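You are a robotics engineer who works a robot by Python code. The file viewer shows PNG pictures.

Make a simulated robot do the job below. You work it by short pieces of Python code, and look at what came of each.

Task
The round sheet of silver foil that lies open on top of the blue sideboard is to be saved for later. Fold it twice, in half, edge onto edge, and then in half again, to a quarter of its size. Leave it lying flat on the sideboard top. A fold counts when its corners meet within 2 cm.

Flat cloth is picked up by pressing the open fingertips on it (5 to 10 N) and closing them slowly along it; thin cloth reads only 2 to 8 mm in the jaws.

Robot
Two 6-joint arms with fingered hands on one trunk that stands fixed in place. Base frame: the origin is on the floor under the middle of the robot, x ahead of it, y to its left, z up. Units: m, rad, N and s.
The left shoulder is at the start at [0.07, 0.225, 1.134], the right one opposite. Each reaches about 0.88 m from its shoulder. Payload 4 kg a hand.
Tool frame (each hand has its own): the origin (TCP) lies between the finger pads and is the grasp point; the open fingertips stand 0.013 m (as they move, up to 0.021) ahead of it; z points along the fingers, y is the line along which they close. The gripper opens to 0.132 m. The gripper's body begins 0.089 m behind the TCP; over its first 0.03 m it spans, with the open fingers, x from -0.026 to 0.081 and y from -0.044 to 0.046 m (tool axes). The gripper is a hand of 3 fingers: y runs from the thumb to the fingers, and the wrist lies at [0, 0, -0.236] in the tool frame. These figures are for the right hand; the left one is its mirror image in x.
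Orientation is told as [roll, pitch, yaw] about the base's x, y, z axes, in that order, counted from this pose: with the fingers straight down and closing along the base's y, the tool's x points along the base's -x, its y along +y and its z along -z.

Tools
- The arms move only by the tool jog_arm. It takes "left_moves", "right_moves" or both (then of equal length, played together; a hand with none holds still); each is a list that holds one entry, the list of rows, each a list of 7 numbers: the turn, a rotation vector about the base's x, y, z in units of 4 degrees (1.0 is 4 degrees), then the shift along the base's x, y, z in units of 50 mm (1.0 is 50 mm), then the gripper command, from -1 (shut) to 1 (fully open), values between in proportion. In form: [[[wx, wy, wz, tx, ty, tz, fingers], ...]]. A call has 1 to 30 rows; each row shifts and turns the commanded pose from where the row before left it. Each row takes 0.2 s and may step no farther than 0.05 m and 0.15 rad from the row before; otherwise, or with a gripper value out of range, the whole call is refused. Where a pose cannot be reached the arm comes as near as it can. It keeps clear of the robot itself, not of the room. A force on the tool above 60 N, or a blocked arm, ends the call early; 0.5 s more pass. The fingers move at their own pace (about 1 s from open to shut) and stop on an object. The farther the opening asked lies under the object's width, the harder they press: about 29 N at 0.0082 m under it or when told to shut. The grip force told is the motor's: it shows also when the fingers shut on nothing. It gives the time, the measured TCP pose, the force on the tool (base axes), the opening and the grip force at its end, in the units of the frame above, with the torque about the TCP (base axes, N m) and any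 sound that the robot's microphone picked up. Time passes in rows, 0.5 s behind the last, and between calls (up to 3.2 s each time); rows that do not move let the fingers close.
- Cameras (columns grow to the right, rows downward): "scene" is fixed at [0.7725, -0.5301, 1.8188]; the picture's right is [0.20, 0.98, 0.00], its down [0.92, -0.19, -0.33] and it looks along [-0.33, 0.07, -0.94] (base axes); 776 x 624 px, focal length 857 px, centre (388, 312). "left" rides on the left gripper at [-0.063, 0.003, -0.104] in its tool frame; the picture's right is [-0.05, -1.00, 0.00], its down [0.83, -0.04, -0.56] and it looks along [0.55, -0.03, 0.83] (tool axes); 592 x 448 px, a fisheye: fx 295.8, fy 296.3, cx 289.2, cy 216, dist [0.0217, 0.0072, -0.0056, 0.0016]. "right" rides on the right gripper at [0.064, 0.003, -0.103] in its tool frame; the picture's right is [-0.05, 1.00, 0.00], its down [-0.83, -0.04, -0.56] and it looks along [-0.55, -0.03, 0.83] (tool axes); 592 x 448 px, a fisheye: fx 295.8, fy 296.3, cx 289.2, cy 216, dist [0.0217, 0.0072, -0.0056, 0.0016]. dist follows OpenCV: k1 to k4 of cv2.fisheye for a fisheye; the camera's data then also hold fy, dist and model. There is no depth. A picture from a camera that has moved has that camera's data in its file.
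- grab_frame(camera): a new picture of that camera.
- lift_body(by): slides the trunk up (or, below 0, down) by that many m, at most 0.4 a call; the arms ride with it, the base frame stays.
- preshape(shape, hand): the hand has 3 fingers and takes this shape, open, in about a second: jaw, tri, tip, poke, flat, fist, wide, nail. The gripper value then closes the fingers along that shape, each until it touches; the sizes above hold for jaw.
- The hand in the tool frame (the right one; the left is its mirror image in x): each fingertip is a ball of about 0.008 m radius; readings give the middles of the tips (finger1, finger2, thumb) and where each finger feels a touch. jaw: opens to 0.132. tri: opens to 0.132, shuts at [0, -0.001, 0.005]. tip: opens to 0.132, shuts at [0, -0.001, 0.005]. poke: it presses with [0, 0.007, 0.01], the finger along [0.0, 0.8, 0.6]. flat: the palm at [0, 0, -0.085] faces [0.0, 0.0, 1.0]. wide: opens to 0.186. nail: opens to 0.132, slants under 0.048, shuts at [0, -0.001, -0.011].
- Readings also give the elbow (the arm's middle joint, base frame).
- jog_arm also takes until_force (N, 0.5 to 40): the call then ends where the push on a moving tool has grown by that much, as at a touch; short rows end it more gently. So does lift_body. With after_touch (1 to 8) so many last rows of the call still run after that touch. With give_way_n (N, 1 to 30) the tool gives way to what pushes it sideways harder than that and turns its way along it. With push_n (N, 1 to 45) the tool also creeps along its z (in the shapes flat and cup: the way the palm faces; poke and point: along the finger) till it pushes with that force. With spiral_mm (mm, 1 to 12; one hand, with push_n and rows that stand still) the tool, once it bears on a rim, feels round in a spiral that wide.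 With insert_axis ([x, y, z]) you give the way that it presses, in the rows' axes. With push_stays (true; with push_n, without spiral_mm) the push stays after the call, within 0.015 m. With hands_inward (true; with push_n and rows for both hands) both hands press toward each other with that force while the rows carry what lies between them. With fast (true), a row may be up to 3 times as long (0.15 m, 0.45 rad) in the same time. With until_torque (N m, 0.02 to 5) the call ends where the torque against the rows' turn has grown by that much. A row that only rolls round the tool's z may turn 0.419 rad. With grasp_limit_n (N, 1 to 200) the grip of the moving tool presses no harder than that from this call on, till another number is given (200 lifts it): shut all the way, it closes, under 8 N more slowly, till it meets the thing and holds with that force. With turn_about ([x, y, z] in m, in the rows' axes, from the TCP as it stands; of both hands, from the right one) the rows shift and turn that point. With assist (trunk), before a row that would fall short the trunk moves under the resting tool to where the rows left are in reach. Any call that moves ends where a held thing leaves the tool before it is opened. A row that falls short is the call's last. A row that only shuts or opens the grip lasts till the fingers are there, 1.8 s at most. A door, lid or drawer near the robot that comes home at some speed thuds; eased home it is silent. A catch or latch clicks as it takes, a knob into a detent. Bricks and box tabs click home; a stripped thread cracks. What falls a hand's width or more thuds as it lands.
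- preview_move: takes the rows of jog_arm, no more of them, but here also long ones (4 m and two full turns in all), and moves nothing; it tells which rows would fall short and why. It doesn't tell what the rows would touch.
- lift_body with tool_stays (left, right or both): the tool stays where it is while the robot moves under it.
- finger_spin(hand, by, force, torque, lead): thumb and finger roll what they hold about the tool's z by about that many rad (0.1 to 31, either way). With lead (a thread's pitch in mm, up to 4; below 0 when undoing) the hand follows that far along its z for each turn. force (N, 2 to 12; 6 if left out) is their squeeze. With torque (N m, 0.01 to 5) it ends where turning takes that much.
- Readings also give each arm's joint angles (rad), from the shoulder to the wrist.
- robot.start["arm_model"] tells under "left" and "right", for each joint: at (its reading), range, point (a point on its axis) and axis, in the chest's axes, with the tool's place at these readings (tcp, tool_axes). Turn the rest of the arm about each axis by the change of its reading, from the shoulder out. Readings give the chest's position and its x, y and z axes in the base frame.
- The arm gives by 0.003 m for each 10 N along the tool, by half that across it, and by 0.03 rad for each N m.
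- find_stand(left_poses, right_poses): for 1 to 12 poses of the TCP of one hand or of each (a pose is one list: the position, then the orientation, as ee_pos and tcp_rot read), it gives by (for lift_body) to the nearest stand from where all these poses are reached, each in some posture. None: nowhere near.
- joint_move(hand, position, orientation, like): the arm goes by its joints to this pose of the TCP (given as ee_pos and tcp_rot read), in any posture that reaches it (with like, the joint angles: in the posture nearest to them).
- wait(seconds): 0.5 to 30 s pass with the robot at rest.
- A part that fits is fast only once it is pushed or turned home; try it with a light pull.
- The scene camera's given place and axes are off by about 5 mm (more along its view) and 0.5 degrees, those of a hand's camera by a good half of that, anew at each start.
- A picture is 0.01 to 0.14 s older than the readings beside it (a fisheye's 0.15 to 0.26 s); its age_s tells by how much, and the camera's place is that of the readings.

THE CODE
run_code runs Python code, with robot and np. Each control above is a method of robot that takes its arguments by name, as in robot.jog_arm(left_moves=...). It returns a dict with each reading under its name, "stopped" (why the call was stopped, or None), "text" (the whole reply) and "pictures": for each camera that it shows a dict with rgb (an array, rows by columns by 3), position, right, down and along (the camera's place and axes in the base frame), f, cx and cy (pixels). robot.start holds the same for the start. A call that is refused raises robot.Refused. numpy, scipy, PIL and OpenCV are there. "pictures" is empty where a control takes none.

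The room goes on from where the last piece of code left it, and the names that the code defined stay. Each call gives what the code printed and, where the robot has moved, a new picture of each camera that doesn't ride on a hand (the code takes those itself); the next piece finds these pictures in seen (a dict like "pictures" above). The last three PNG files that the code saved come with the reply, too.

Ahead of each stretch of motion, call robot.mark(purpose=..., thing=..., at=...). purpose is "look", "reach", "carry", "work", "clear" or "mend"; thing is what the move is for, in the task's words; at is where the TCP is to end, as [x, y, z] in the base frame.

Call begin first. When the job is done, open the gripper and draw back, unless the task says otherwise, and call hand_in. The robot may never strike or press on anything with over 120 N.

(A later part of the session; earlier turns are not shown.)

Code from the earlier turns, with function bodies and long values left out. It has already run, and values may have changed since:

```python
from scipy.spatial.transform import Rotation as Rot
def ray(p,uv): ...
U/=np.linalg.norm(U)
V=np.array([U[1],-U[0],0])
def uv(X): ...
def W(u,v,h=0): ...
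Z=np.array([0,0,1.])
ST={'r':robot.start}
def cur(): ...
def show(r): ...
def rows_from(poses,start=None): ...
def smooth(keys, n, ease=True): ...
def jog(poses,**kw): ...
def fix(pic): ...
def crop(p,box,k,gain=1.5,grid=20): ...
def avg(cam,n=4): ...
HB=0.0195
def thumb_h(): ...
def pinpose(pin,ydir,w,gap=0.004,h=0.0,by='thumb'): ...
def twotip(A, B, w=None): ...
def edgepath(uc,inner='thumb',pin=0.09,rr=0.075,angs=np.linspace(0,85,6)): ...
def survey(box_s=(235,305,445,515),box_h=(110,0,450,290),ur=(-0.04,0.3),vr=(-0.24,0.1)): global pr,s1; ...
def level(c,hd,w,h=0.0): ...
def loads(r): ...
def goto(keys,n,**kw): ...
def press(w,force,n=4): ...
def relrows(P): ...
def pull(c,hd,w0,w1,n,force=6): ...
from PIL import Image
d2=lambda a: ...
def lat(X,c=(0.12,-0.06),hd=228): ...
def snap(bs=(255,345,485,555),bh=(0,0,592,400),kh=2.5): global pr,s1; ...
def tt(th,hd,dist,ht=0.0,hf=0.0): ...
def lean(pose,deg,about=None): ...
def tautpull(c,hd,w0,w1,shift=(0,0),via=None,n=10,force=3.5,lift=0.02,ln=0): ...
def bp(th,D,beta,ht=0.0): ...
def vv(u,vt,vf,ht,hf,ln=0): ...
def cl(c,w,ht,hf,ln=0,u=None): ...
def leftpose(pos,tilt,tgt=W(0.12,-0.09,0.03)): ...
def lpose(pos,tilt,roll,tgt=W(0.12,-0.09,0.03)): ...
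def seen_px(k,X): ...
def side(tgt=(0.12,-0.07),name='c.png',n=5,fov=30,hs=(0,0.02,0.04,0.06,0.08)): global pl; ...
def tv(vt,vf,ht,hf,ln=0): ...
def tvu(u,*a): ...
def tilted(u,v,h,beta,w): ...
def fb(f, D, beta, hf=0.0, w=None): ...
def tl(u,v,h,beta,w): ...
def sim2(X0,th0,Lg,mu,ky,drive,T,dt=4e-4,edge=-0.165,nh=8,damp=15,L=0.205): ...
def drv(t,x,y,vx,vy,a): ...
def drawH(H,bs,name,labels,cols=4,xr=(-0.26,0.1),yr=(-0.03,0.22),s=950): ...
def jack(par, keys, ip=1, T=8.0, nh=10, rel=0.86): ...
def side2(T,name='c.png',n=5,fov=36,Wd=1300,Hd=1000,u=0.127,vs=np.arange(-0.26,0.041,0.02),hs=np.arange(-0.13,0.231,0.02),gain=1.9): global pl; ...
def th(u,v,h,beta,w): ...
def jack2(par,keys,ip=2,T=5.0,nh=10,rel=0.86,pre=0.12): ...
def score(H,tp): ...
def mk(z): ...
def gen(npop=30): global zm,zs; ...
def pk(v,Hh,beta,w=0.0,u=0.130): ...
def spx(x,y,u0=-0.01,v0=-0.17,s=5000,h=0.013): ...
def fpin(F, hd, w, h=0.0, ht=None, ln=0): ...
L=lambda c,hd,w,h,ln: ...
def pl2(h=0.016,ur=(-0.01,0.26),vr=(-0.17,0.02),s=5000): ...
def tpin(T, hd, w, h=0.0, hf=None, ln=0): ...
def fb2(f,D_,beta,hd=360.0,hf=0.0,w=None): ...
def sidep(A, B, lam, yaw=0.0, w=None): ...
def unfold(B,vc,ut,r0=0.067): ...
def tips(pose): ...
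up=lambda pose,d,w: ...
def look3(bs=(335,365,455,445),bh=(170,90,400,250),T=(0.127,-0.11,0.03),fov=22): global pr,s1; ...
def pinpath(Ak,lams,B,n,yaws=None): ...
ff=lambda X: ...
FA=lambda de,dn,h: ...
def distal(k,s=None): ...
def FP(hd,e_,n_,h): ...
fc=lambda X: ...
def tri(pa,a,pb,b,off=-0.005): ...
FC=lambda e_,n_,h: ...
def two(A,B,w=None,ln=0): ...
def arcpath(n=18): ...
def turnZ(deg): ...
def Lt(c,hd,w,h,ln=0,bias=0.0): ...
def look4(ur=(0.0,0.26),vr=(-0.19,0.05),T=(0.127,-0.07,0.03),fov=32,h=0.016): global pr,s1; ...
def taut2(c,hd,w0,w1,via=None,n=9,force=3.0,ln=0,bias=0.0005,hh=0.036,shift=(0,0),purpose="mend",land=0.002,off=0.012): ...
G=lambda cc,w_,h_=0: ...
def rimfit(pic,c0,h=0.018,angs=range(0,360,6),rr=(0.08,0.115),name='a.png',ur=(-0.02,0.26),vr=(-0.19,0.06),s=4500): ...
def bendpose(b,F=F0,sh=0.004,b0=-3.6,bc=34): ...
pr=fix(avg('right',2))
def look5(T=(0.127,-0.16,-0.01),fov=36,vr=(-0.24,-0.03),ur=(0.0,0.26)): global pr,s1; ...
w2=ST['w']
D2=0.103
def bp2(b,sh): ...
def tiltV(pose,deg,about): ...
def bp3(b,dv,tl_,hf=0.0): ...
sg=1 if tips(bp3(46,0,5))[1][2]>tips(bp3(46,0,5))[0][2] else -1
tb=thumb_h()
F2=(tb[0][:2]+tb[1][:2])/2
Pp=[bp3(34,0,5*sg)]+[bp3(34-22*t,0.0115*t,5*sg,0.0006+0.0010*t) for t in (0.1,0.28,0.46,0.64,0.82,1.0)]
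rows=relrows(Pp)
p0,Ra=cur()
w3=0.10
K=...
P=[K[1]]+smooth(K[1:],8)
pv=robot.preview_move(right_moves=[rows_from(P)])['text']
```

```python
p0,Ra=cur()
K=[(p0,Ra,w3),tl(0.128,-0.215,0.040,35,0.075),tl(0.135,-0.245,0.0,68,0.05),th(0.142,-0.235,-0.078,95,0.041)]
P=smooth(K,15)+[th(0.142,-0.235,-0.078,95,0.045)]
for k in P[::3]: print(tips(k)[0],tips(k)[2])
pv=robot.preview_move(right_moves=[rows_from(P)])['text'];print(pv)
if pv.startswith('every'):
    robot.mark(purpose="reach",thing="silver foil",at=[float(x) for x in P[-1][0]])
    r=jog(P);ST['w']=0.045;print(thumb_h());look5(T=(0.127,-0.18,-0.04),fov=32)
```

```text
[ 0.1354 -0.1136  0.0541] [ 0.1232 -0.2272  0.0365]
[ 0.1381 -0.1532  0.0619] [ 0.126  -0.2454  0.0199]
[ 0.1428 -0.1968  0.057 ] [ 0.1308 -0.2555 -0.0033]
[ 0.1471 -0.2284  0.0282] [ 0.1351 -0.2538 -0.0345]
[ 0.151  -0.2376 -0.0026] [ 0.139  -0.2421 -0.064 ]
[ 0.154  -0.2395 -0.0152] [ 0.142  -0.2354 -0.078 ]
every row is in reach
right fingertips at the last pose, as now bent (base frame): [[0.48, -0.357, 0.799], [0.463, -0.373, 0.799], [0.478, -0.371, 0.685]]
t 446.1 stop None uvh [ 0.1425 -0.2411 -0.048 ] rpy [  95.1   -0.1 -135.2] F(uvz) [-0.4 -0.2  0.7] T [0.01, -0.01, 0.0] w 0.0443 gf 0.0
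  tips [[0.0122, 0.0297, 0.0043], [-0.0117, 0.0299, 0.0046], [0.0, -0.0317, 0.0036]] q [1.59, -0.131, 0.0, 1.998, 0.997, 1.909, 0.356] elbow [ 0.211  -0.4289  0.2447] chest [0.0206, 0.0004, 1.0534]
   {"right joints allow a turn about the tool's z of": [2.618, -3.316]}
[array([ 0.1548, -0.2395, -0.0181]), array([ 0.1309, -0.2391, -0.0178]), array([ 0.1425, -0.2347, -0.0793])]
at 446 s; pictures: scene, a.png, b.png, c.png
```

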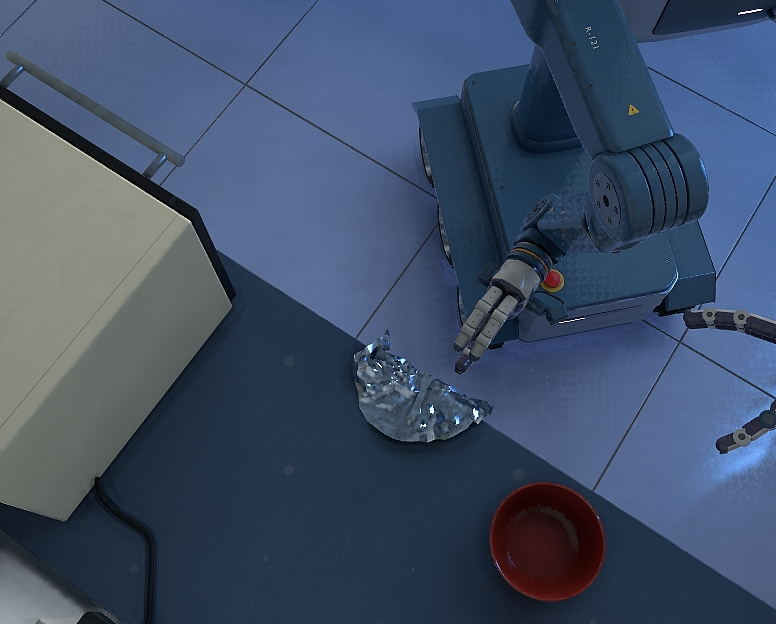

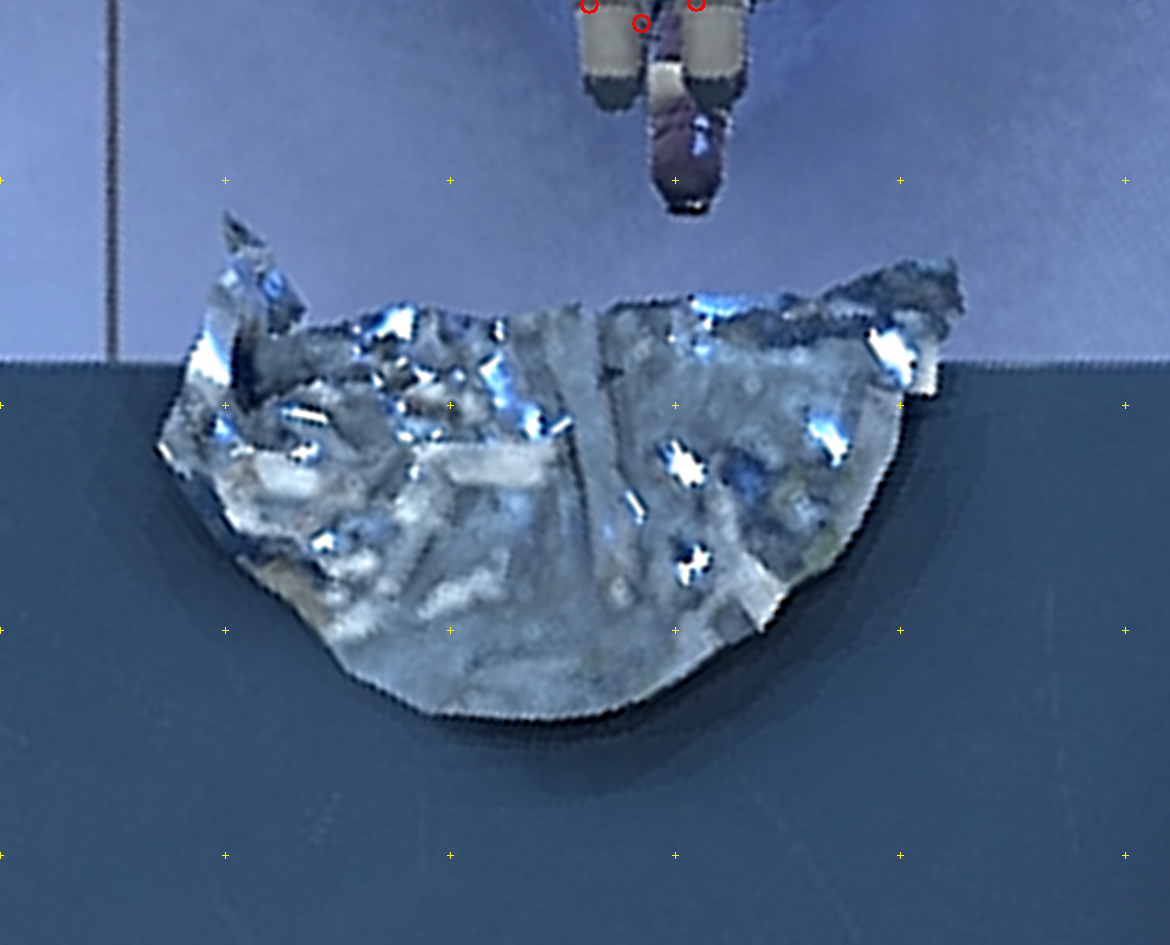

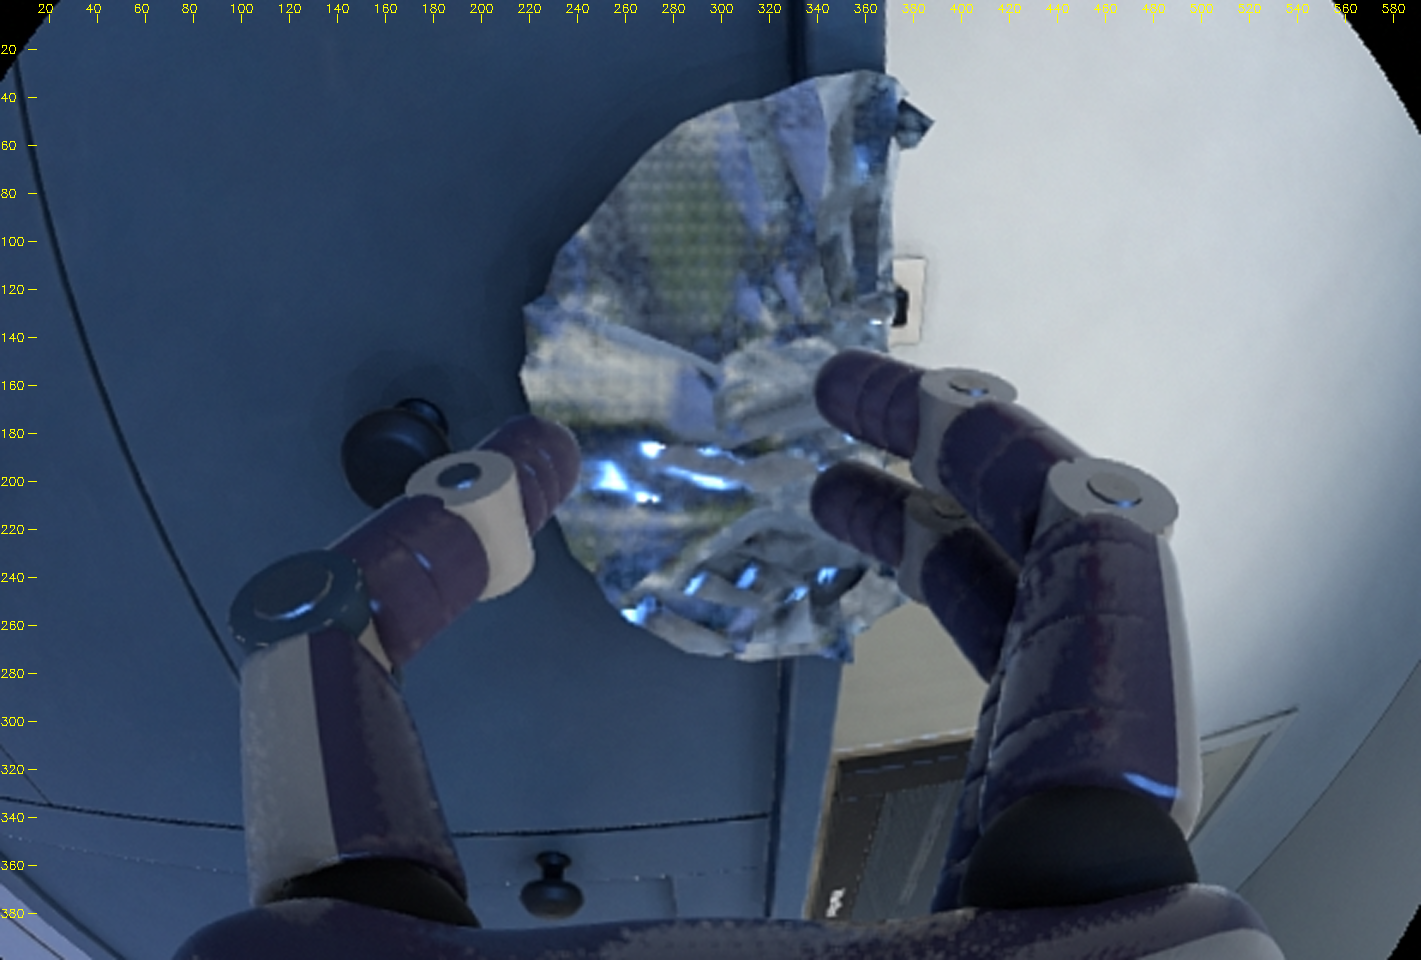

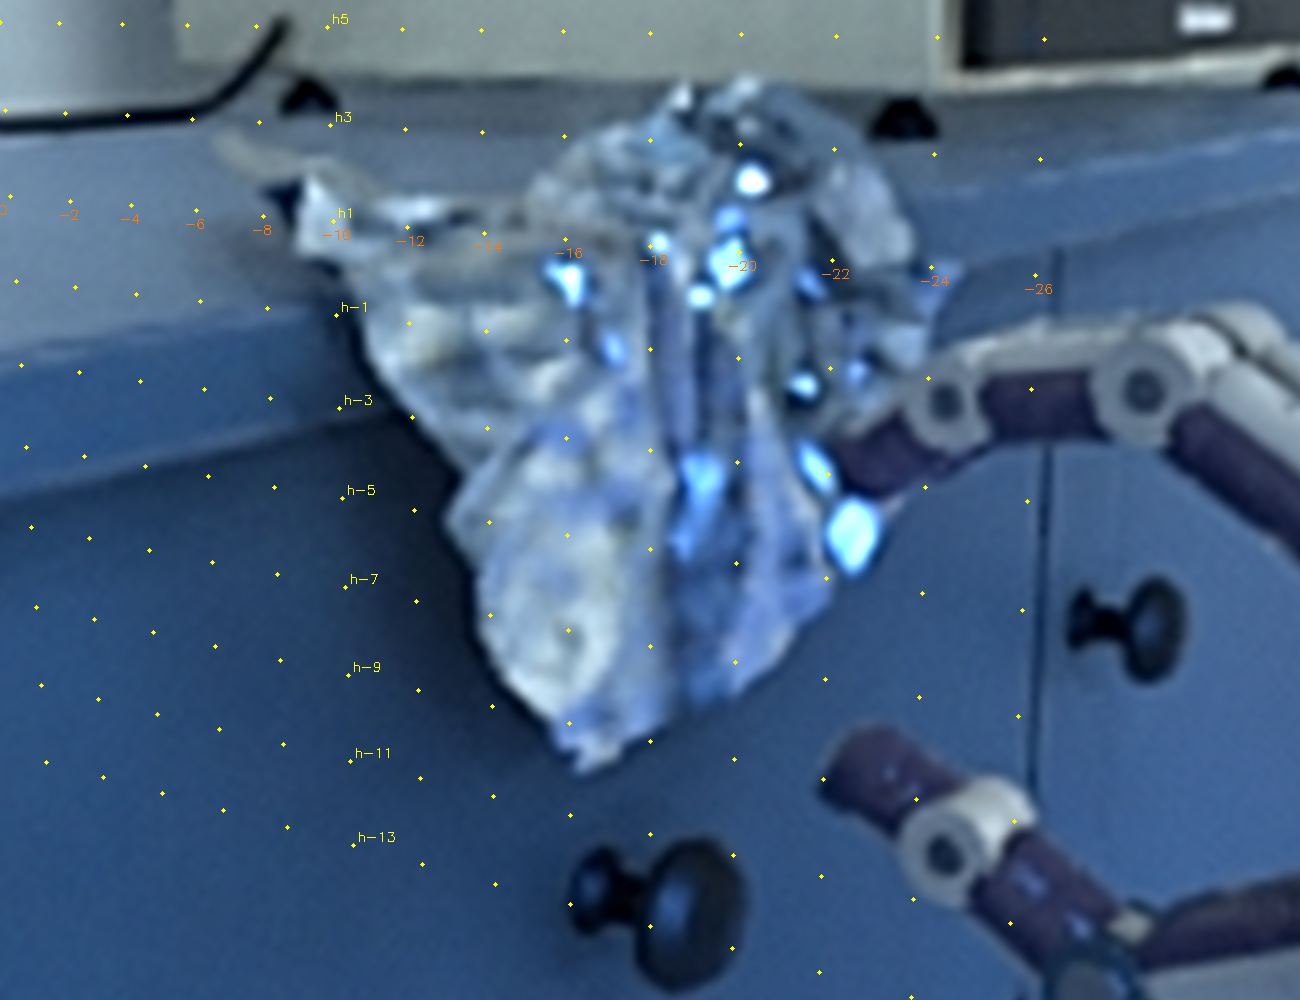

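```python
def tri2(hp,sp):
    o1=np.array(pr['position']);d1=ray(pr,np.array([hp],float))[0];o2,d2_=ST['sv'](*sp);d2_=d2_/np.linalg.norm(d2_)
    t=np.linalg.lstsq(np.c_[d1,-d2_],o2-o1,rcond=None)[0];A=o1+t[0]*d1;B=o2+t[1]*d2_;return uv(A)[0],uv(B)[0]
print('thumb',tri2((222,191),(868,768)),thumb_h()[2])
print('f1',tri2((356,162),(872,463)),thumb_h()[0])
for nm,a,b in (('notch',(218,127),(580,770)),('rim2',(216,155),(625,752)),('rim3',(221,176),(672,720)),('rim4',(232,215),(740,695)),('rim5',(250,243),(830,595)),('knobbase',(174,177),(598,890)),('knobhead',(164,190),(692,914)),('bright',(364,134),(568,280)),('bright2',(354,182),(660,242))):
    print(nm,tri2(a,b))
pr=fix(avg('right',6));Image.fromarray(crop(pr,(130,20,410,290),5,1.6)).save('b.png')
side2((0.135,-0.18,-0.075),fov=20,n=10,u=0.14,vs=np.arange(-0.24,-0.139,0.01),hs=np.arange(-0.13,-0.02,0.01))
```

```text
thumb (array([ 0.1478, -0.2409, -0.0759]), array([ 0.1483, -0.2408, -0.0772])) [ 0.1425 -0.2347 -0.0793]
f1 (array([ 0.1559, -0.2419, -0.0229]), array([ 0.1544, -0.2435, -0.0201])) [ 0.1548 -0.2395 -0.0181]
notch (array([ 0.1587, -0.1857, -0.0829]), array([ 0.1596, -0.1858, -0.0851]))
rim2 (array([ 0.1418, -0.184 , -0.0868]), array([ 0.1419, -0.1841, -0.0871]))
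rim3 (array([ 0.1292, -0.1863, -0.0856]), array([ 0.1286, -0.1863, -0.0838]))
rim4 (array([ 0.1019, -0.1868, -0.0831]), array([ 0.1029, -0.1865, -0.0855]))
rim5 (array([ 0.0841, -0.1942, -0.0737]), array([ 0.0814, -0.1956, -0.0675]))
knobbase (array([ 0.1221, -0.1638, -0.1225]), array([ 0.1237, -0.1647, -0.1268]))
knobhead (array([ 0.1257, -0.1893, -0.1215]), array([ 0.1269, -0.1902, -0.1249]))
bright (array([ 0.1437, -0.1719,  0.004 ]), array([ 0.1433, -0.1723,  0.0047]))
bright2 (array([ 0.1049, -0.1625,  0.002 ]), array([ 0.102 , -0.1658,  0.0075]))
at 446 s; pictures: b.png, c.png
```

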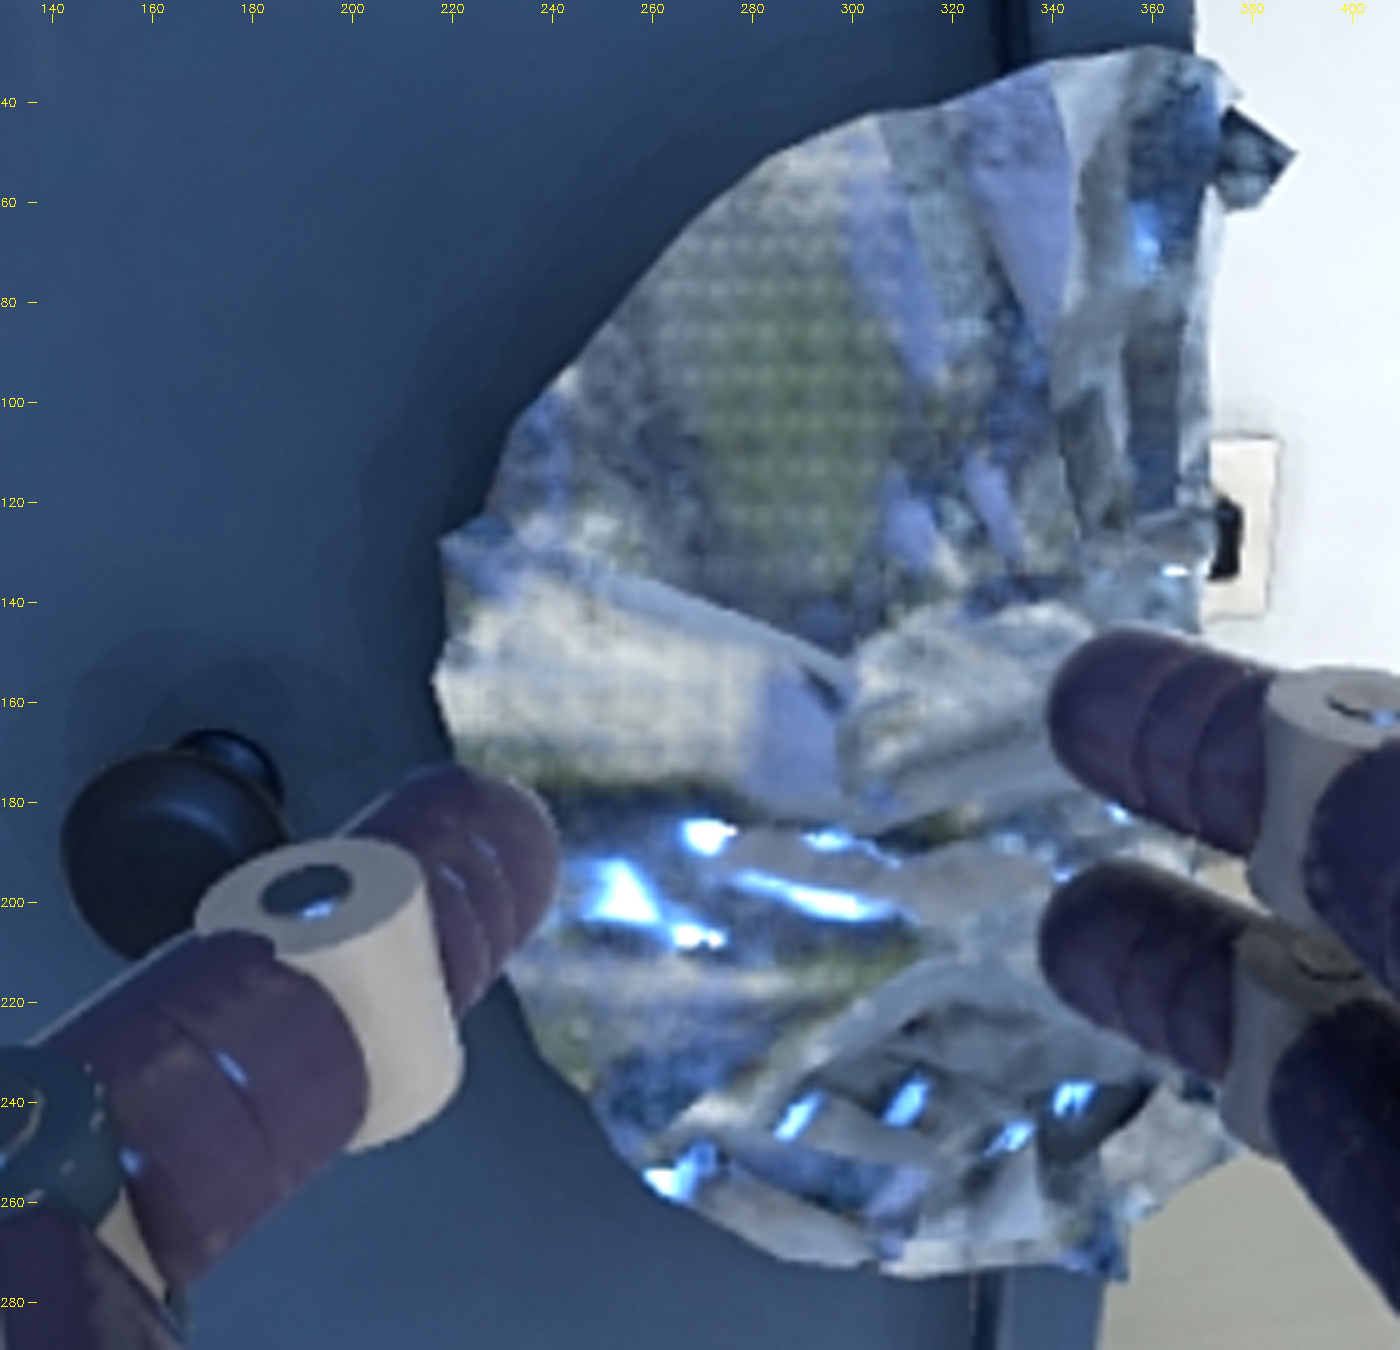

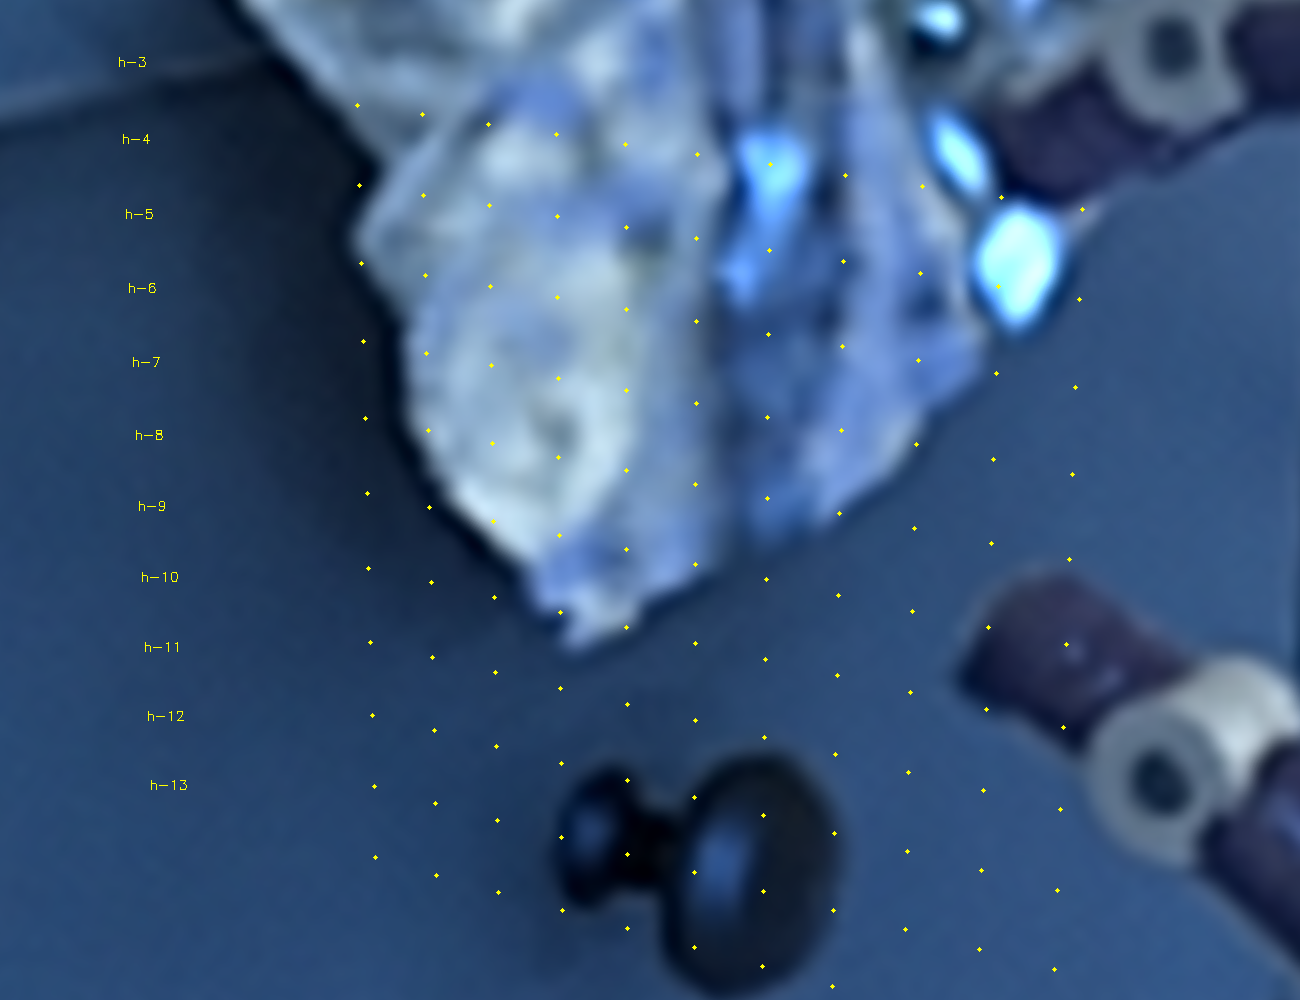

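```python
p0,Ra=cur();w3=0.110;D3=w3+0.018;F3=(0.122,-0.110)
K=[(p0,Ra,0.045),tl(0.135,-0.248,0.0,68,0.055),tl(0.128,-0.218,0.040,38,0.085),fb2(F3,D3,15,360,0.028,w3-0.004)]
P=smooth(K,14)+[fb2(F3,D3,15,360,h_,w3) for h_ in (0.018,0.010,0.005,0.002,0.0)]
pv=robot.preview_move(right_moves=[rows_from(P)])['text'];print(pv)
if pv.startswith('every'):
    robot.mark(purpose="mend",thing="silver foil",at=[float(x) for x in P[-1][0]])
    r=jog(P);ST['w']=w3;print(thumb_h(),np.round(loads(r),2));look5()
```

```text
every row is in reach
right fingertips at the last pose, as now bent (base frame): [[0.534, -0.44, 0.8], [0.517, -0.457, 0.8], [0.484, -0.407, 0.785]]
t 450.2 stop None uvh [ 0.1209 -0.1738  0.0088] rpy [  15.3   -0.1 -135.6] F(uvz) [-0.8 -0.1  0.5] T [-0.02, 0.01, 0.02] w 0.1094 gf 0.0
  tips [[0.0122, 0.0639, 0.0052], [-0.0122, 0.063, 0.0053], [-0.0007, -0.0639, 0.0042]] q [2.634, 0.763, 0.0, 1.97, 1.758, 0.721, -1.677] elbow [-0.1035 -0.3669  0.4537] chest [0.0208, 0.0003, 1.0534]
   {"right joints allow a turn about the tool's z of": [4.712, -1.222]}
[array([ 0.1328, -0.1107,  0.0206]), array([ 0.1085, -0.1116,  0.0203]), array([ 0.1204, -0.2343, -0.0121])] [ 0.5   0.31  0.19 -0.01]
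at 450 s; pictures: scene, a.png, b.png, c.png
```

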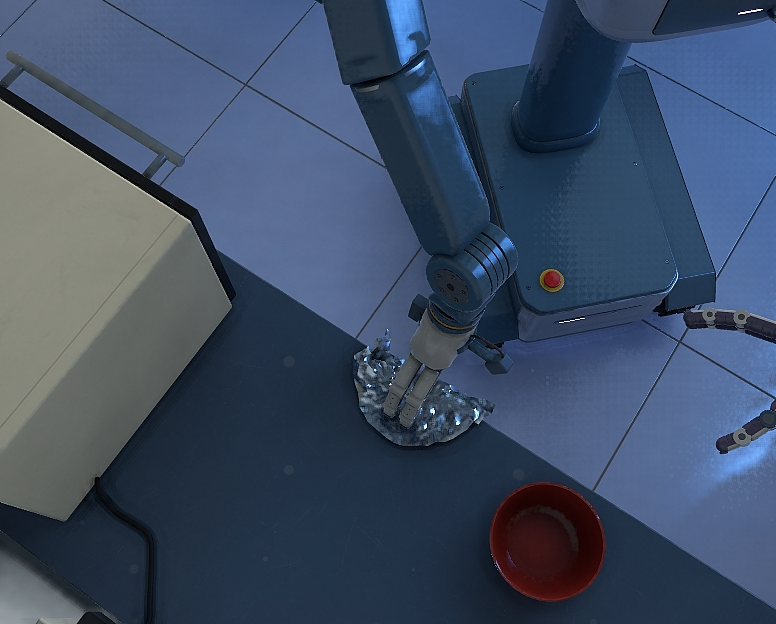

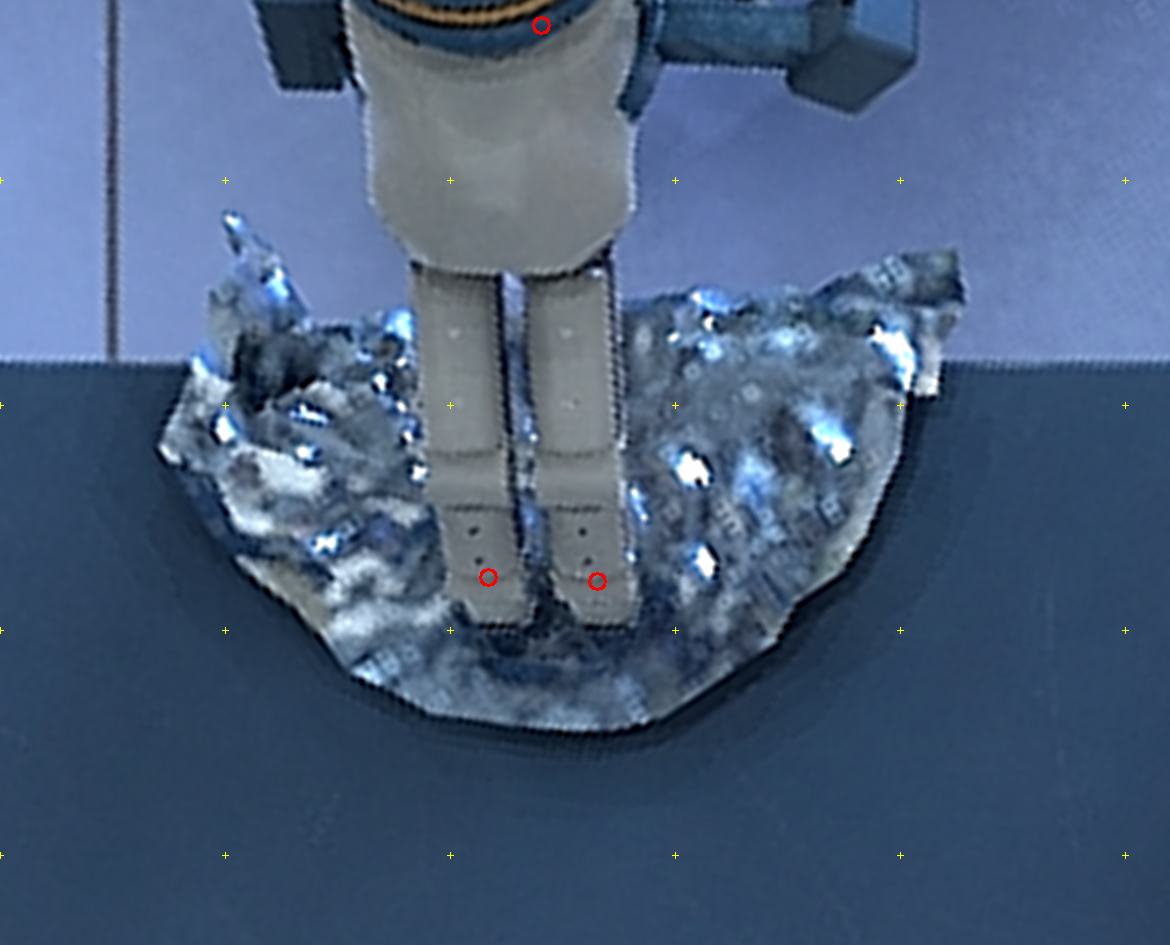

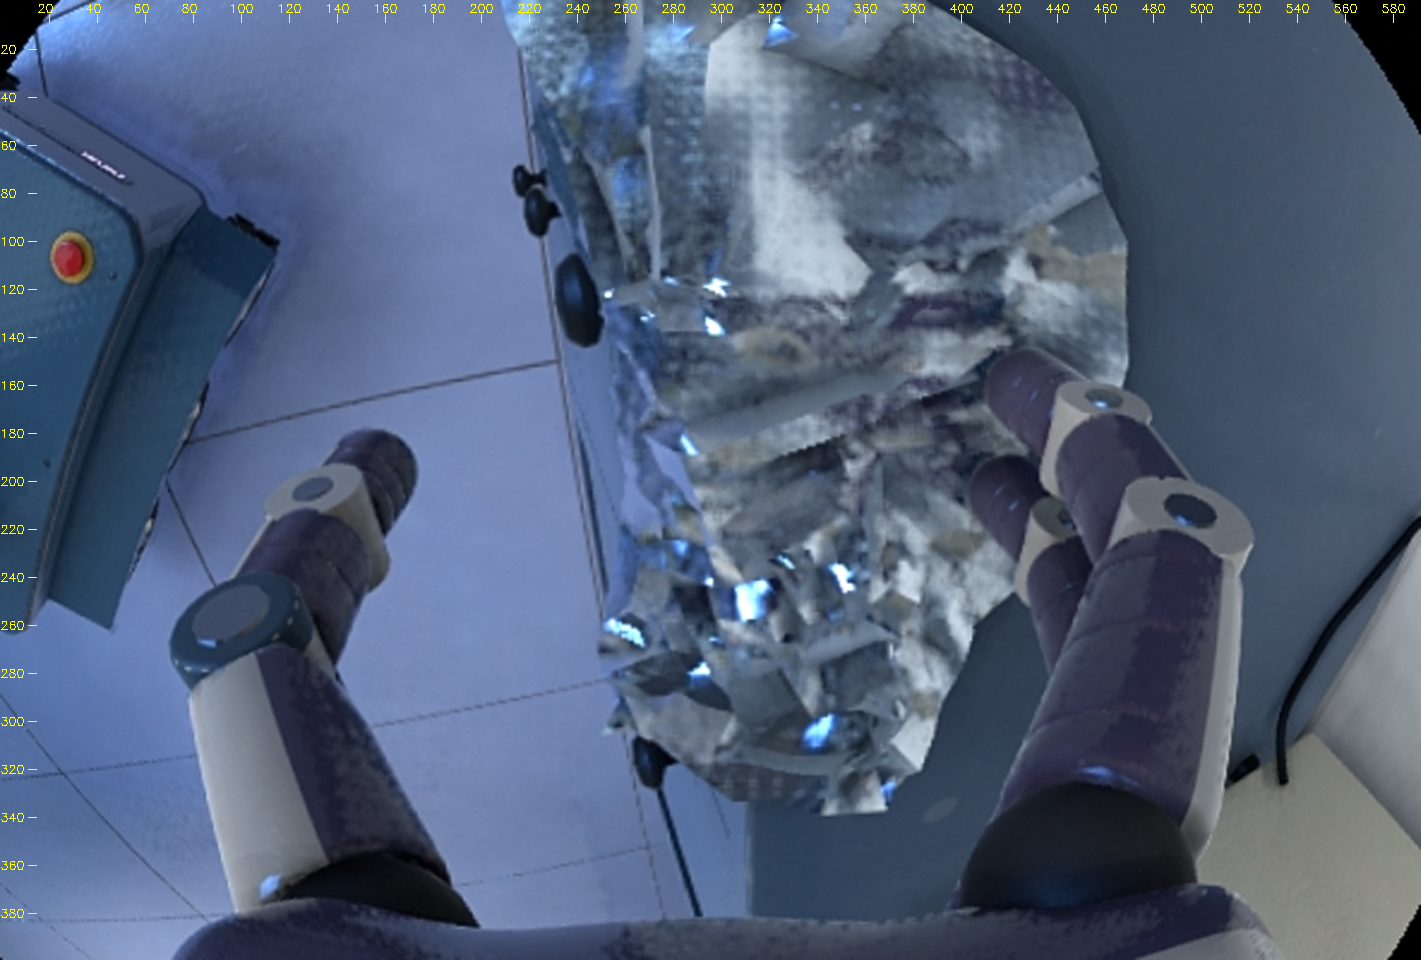

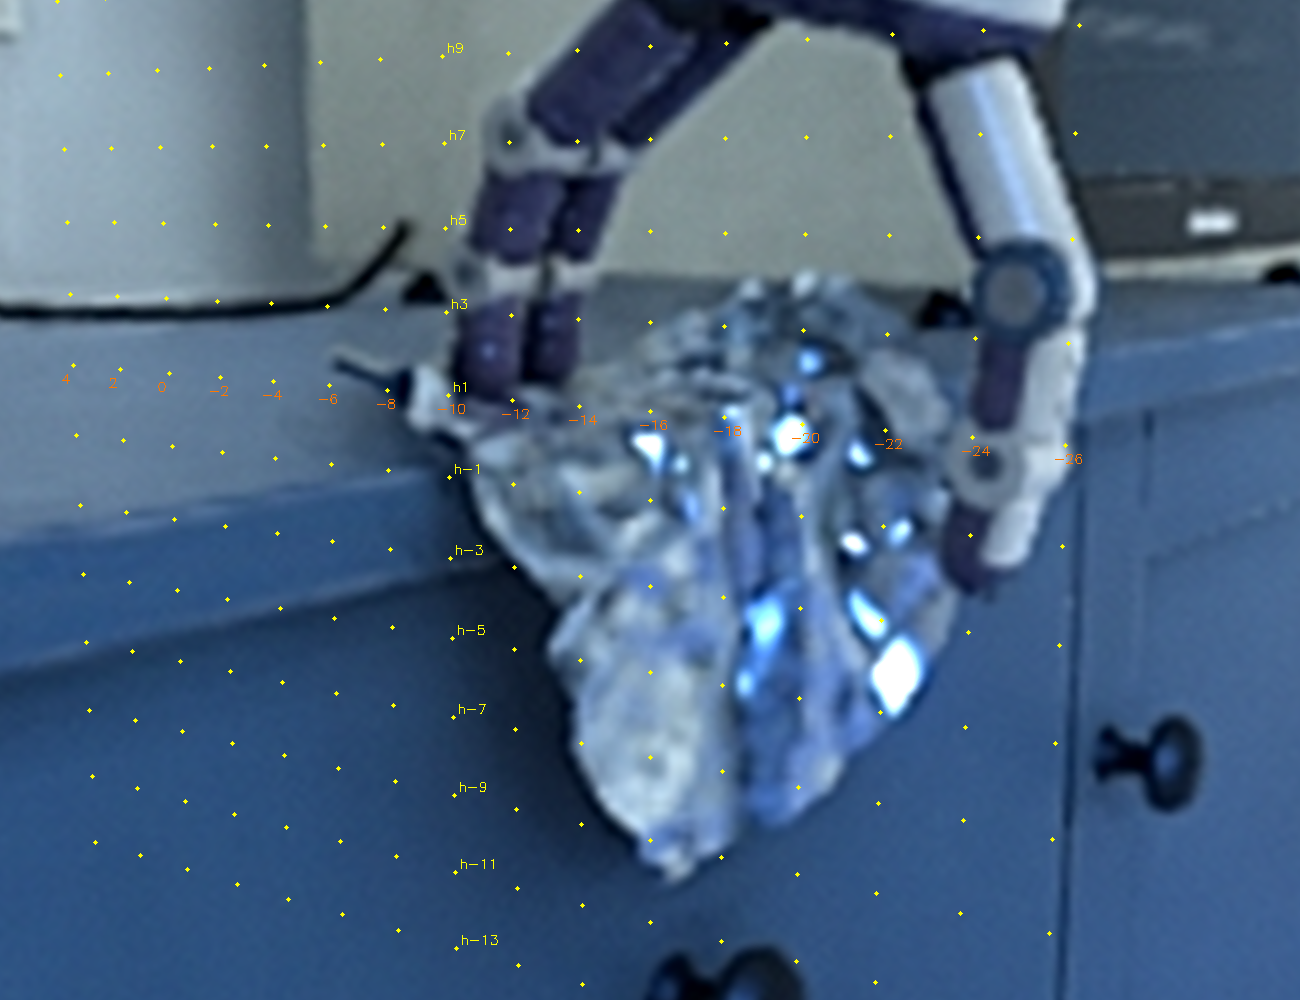

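```python
p0,Ra=cur();d=0.024*U+0.025*V
ts=(0,0,0,0,0.08,0.22,0.4,0.6,0.78,0.92,1.0)
Pp=[(p0+d*t-Z*0.0008*min(i,2)/2,Ra,w3) for i,t in enumerate(ts)]
robot.mark(purpose="carry",thing="silver foil",at=[float(x) for x in Pp[-1][0]])
r=robot.jog_arm(right_moves=[relrows(Pp)],push_n=2.4);show(r);print(thumb_h(),np.round(loads(r),2));look5(T=(0.15,-0.16,-0.01),ur=(0.02,0.28))
```

```text
t 452.8 stop None uvh [ 0.1451 -0.1486  0.0059] rpy [  15.4   -0.1 -135.6] F(uvz) [ 0.6 -0.2  1.1] T [-0.1, -0.07, 0.0] w 0.1097 gf 0.0
  tips [[0.0122, 0.0639, 0.0052], [-0.0122, 0.063, 0.0053], [-0.0007, -0.0639, 0.0042]] q [2.531, 0.634, 0.0, 1.84, 1.955, 0.634, -1.801] elbow [-0.0556 -0.3648  0.4635] chest [0.0205, 0.0004, 1.0534]
   {"right joints allow a turn about the tool's z of": [4.887, -1.047]}
[array([ 0.1571, -0.0856,  0.0179]), array([ 0.1327, -0.0865,  0.0175]), array([ 0.1446, -0.2091, -0.0151])] [ 1.1   1.49 -0.39 -0.12]
at 453 s; pictures: scene, a.png, b.png, c.png
```

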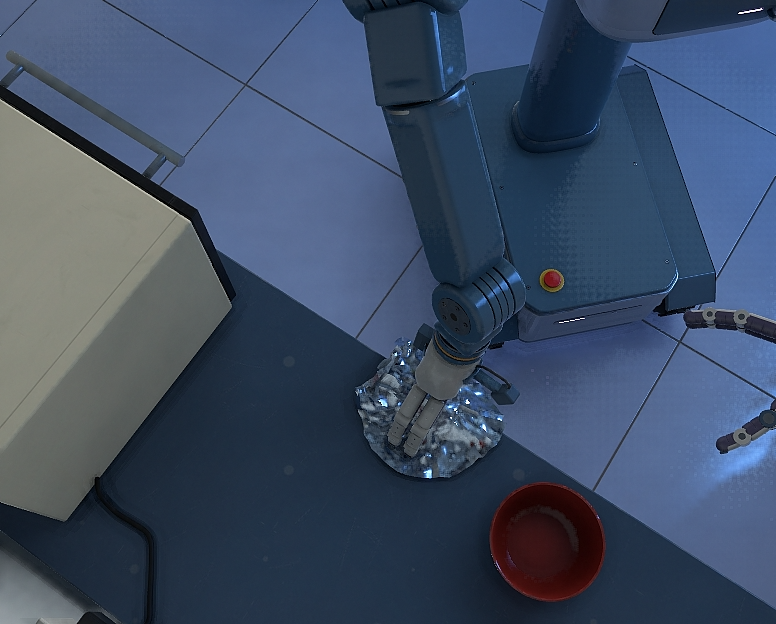

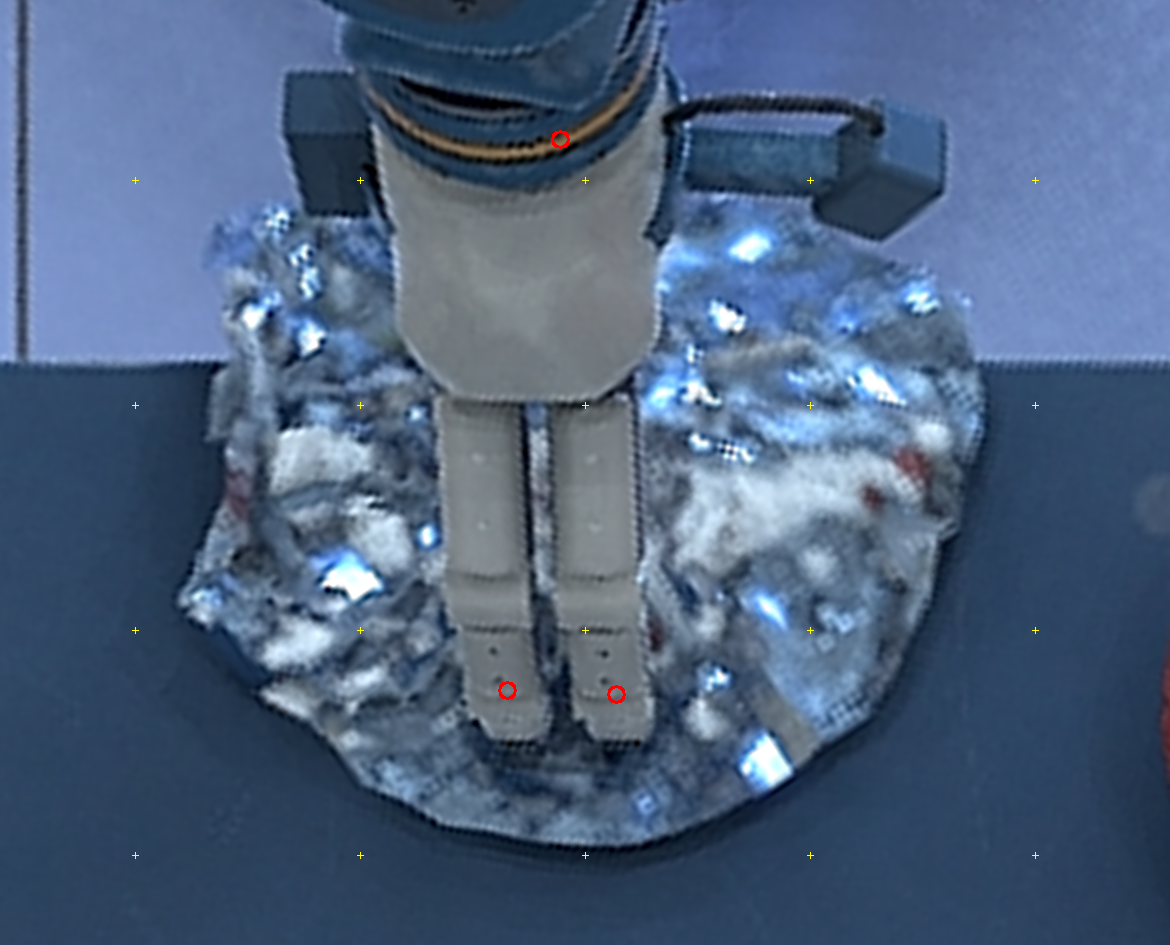

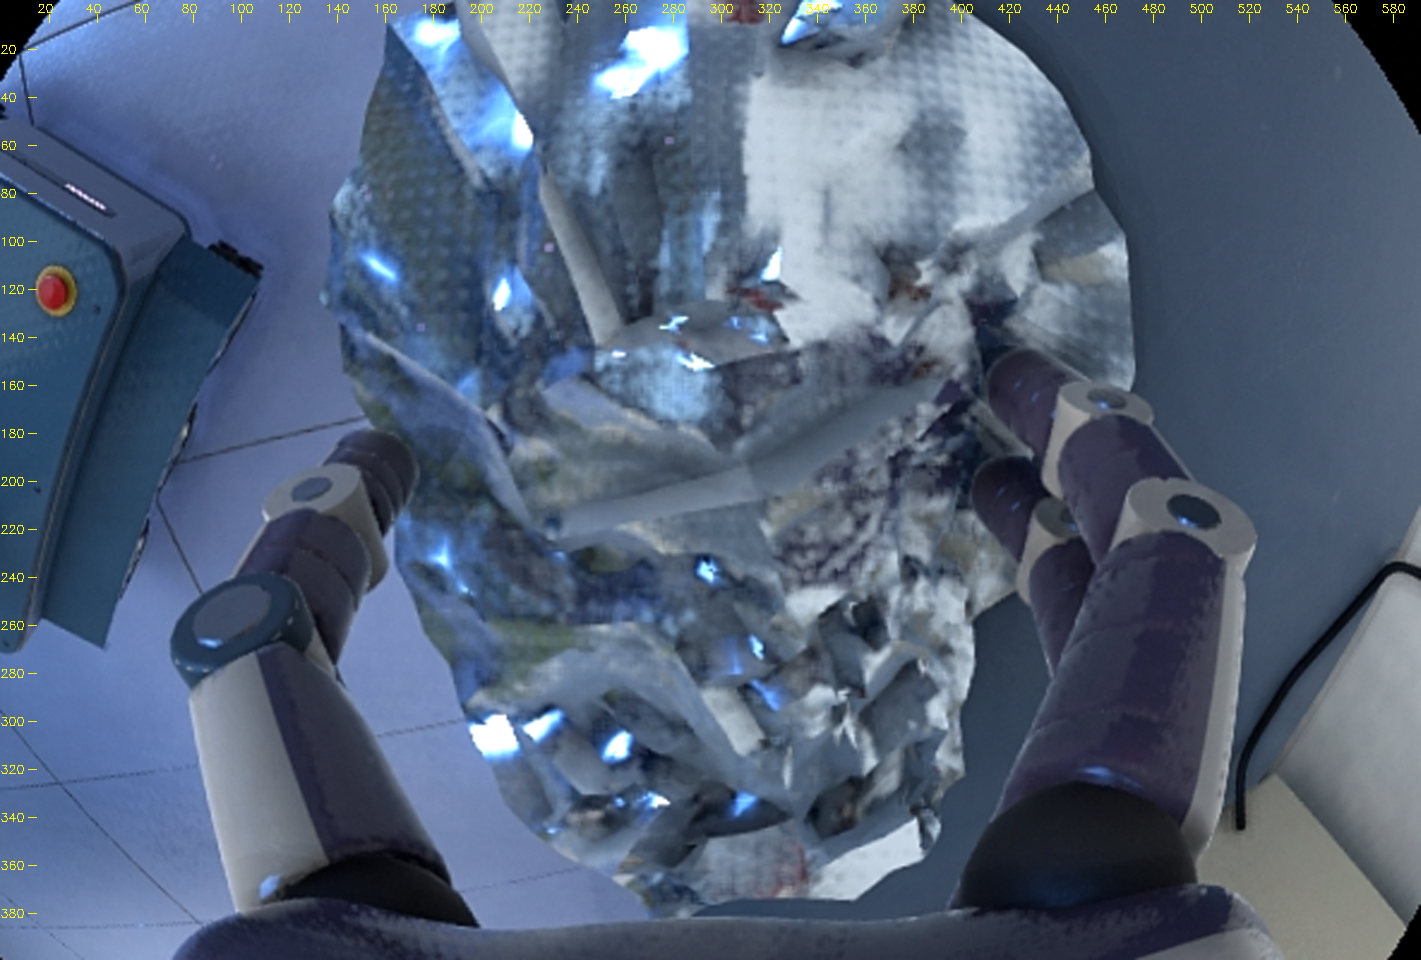

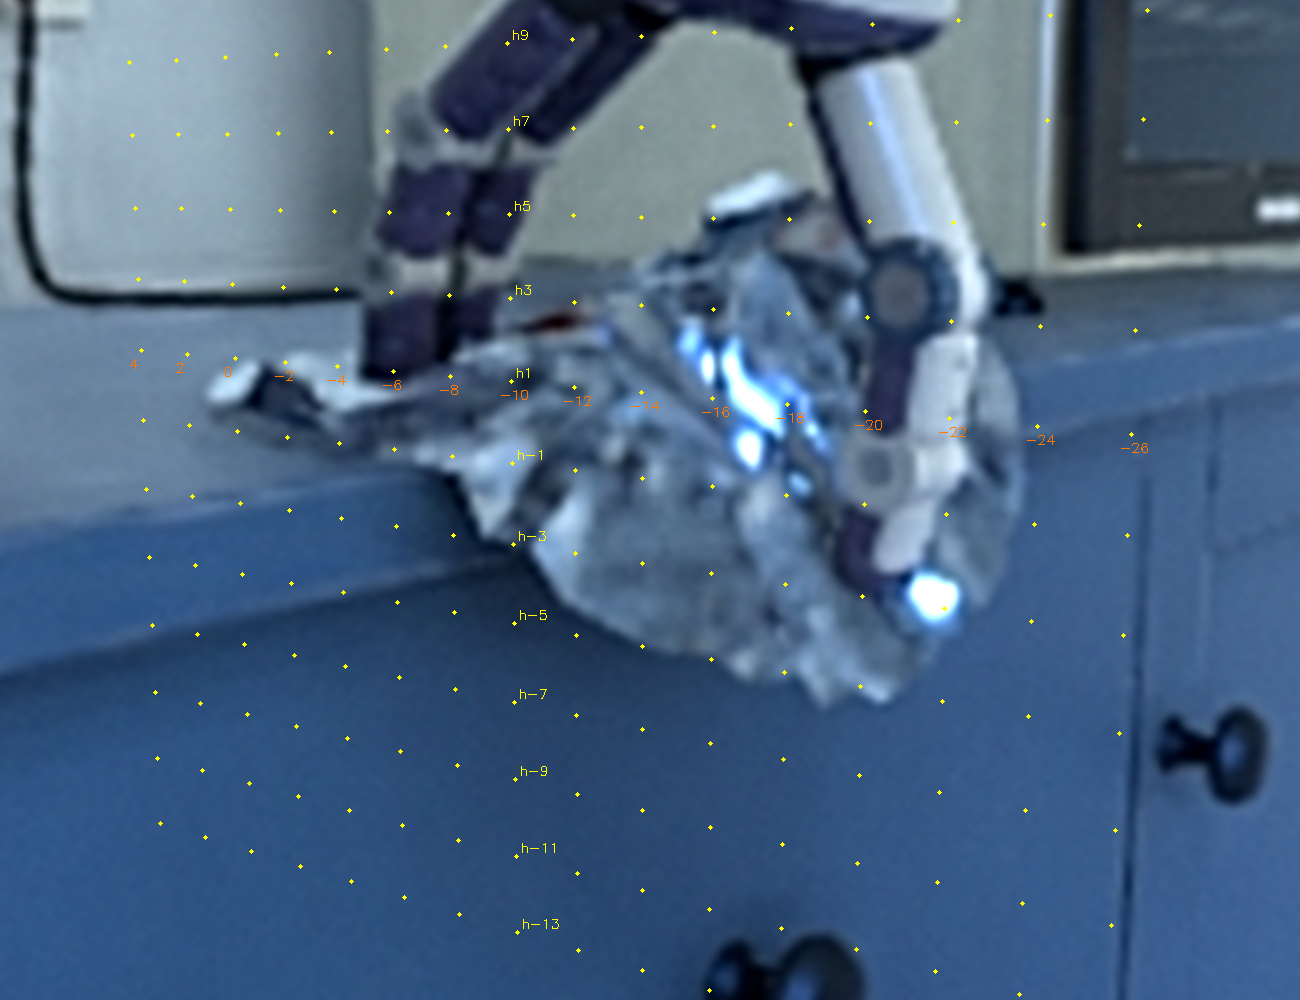

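```python
p0,Ra=cur()
P=[(p0-0.002*V,Ra,w3),(p0-0.004*V,Ra,w3),(p0-0.006*V,Ra,w3),(p0-0.006*V+0.0015*Z,Ra,w3),(p0-0.007*V+0.004*Z,Ra,w3),(p0-0.010*V+0.012*Z,Ra,w3)]
K=[P[-1],(p0-0.028*V+0.036*Z,Ra,w3),tl(0.146,-0.225,0.045,38,0.08),tl(0.147,-0.258,0.005,68,0.05),th(0.147,-0.245,-0.072,95,0.041)]
P+=smooth(K,15)+[th(0.147,-0.245,-0.072,95,0.045)]
pv=robot.preview_move(right_moves=[rows_from(P)])['text'];print(pv)
if pv.startswith('every'):
    robot.mark(purpose="reach",thing="silver foil",at=[float(x) for x in P[-1][0]])
    r=jog(P);ST['w']=0.045;print(thumb_h());look5(T=(0.15,-0.18,-0.04),fov=32,ur=(0.02,0.28))
```

```text
every row is in reach
right fingertips at the last pose, as now bent (base frame): [[0.476, -0.344, 0.813], [0.459, -0.361, 0.812], [0.475, -0.36, 0.685]]
t 457.8 stop None uvh [ 0.147  -0.2516 -0.0411] rpy [  95.1   -0.2 -135. ] F(uvz) [-0.1 -0.8 -0.2] T [0.02, -0.01, 0.0] w 0.0455 gf 0.0
  tips [[0.012, 0.0304, 0.0062], [-0.0117, 0.0301, 0.004], [-0.0002, -0.0321, 0.004]] q [1.609, -0.18, 0.0, 2.03, 1.042, 1.894, 0.377] elbow [ 0.2223 -0.4412  0.2469] chest [0.0206, 0.0004, 1.0534]
   {"right joints allow a turn about the tool's z of": [2.618, -3.316]}
[array([ 0.1592, -0.2482, -0.0103]), array([ 0.1354, -0.2502, -0.0107]), array([ 0.1468, -0.2448, -0.0727])]
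at 458 s; pictures: scene, a.png, b.png, c.png
```

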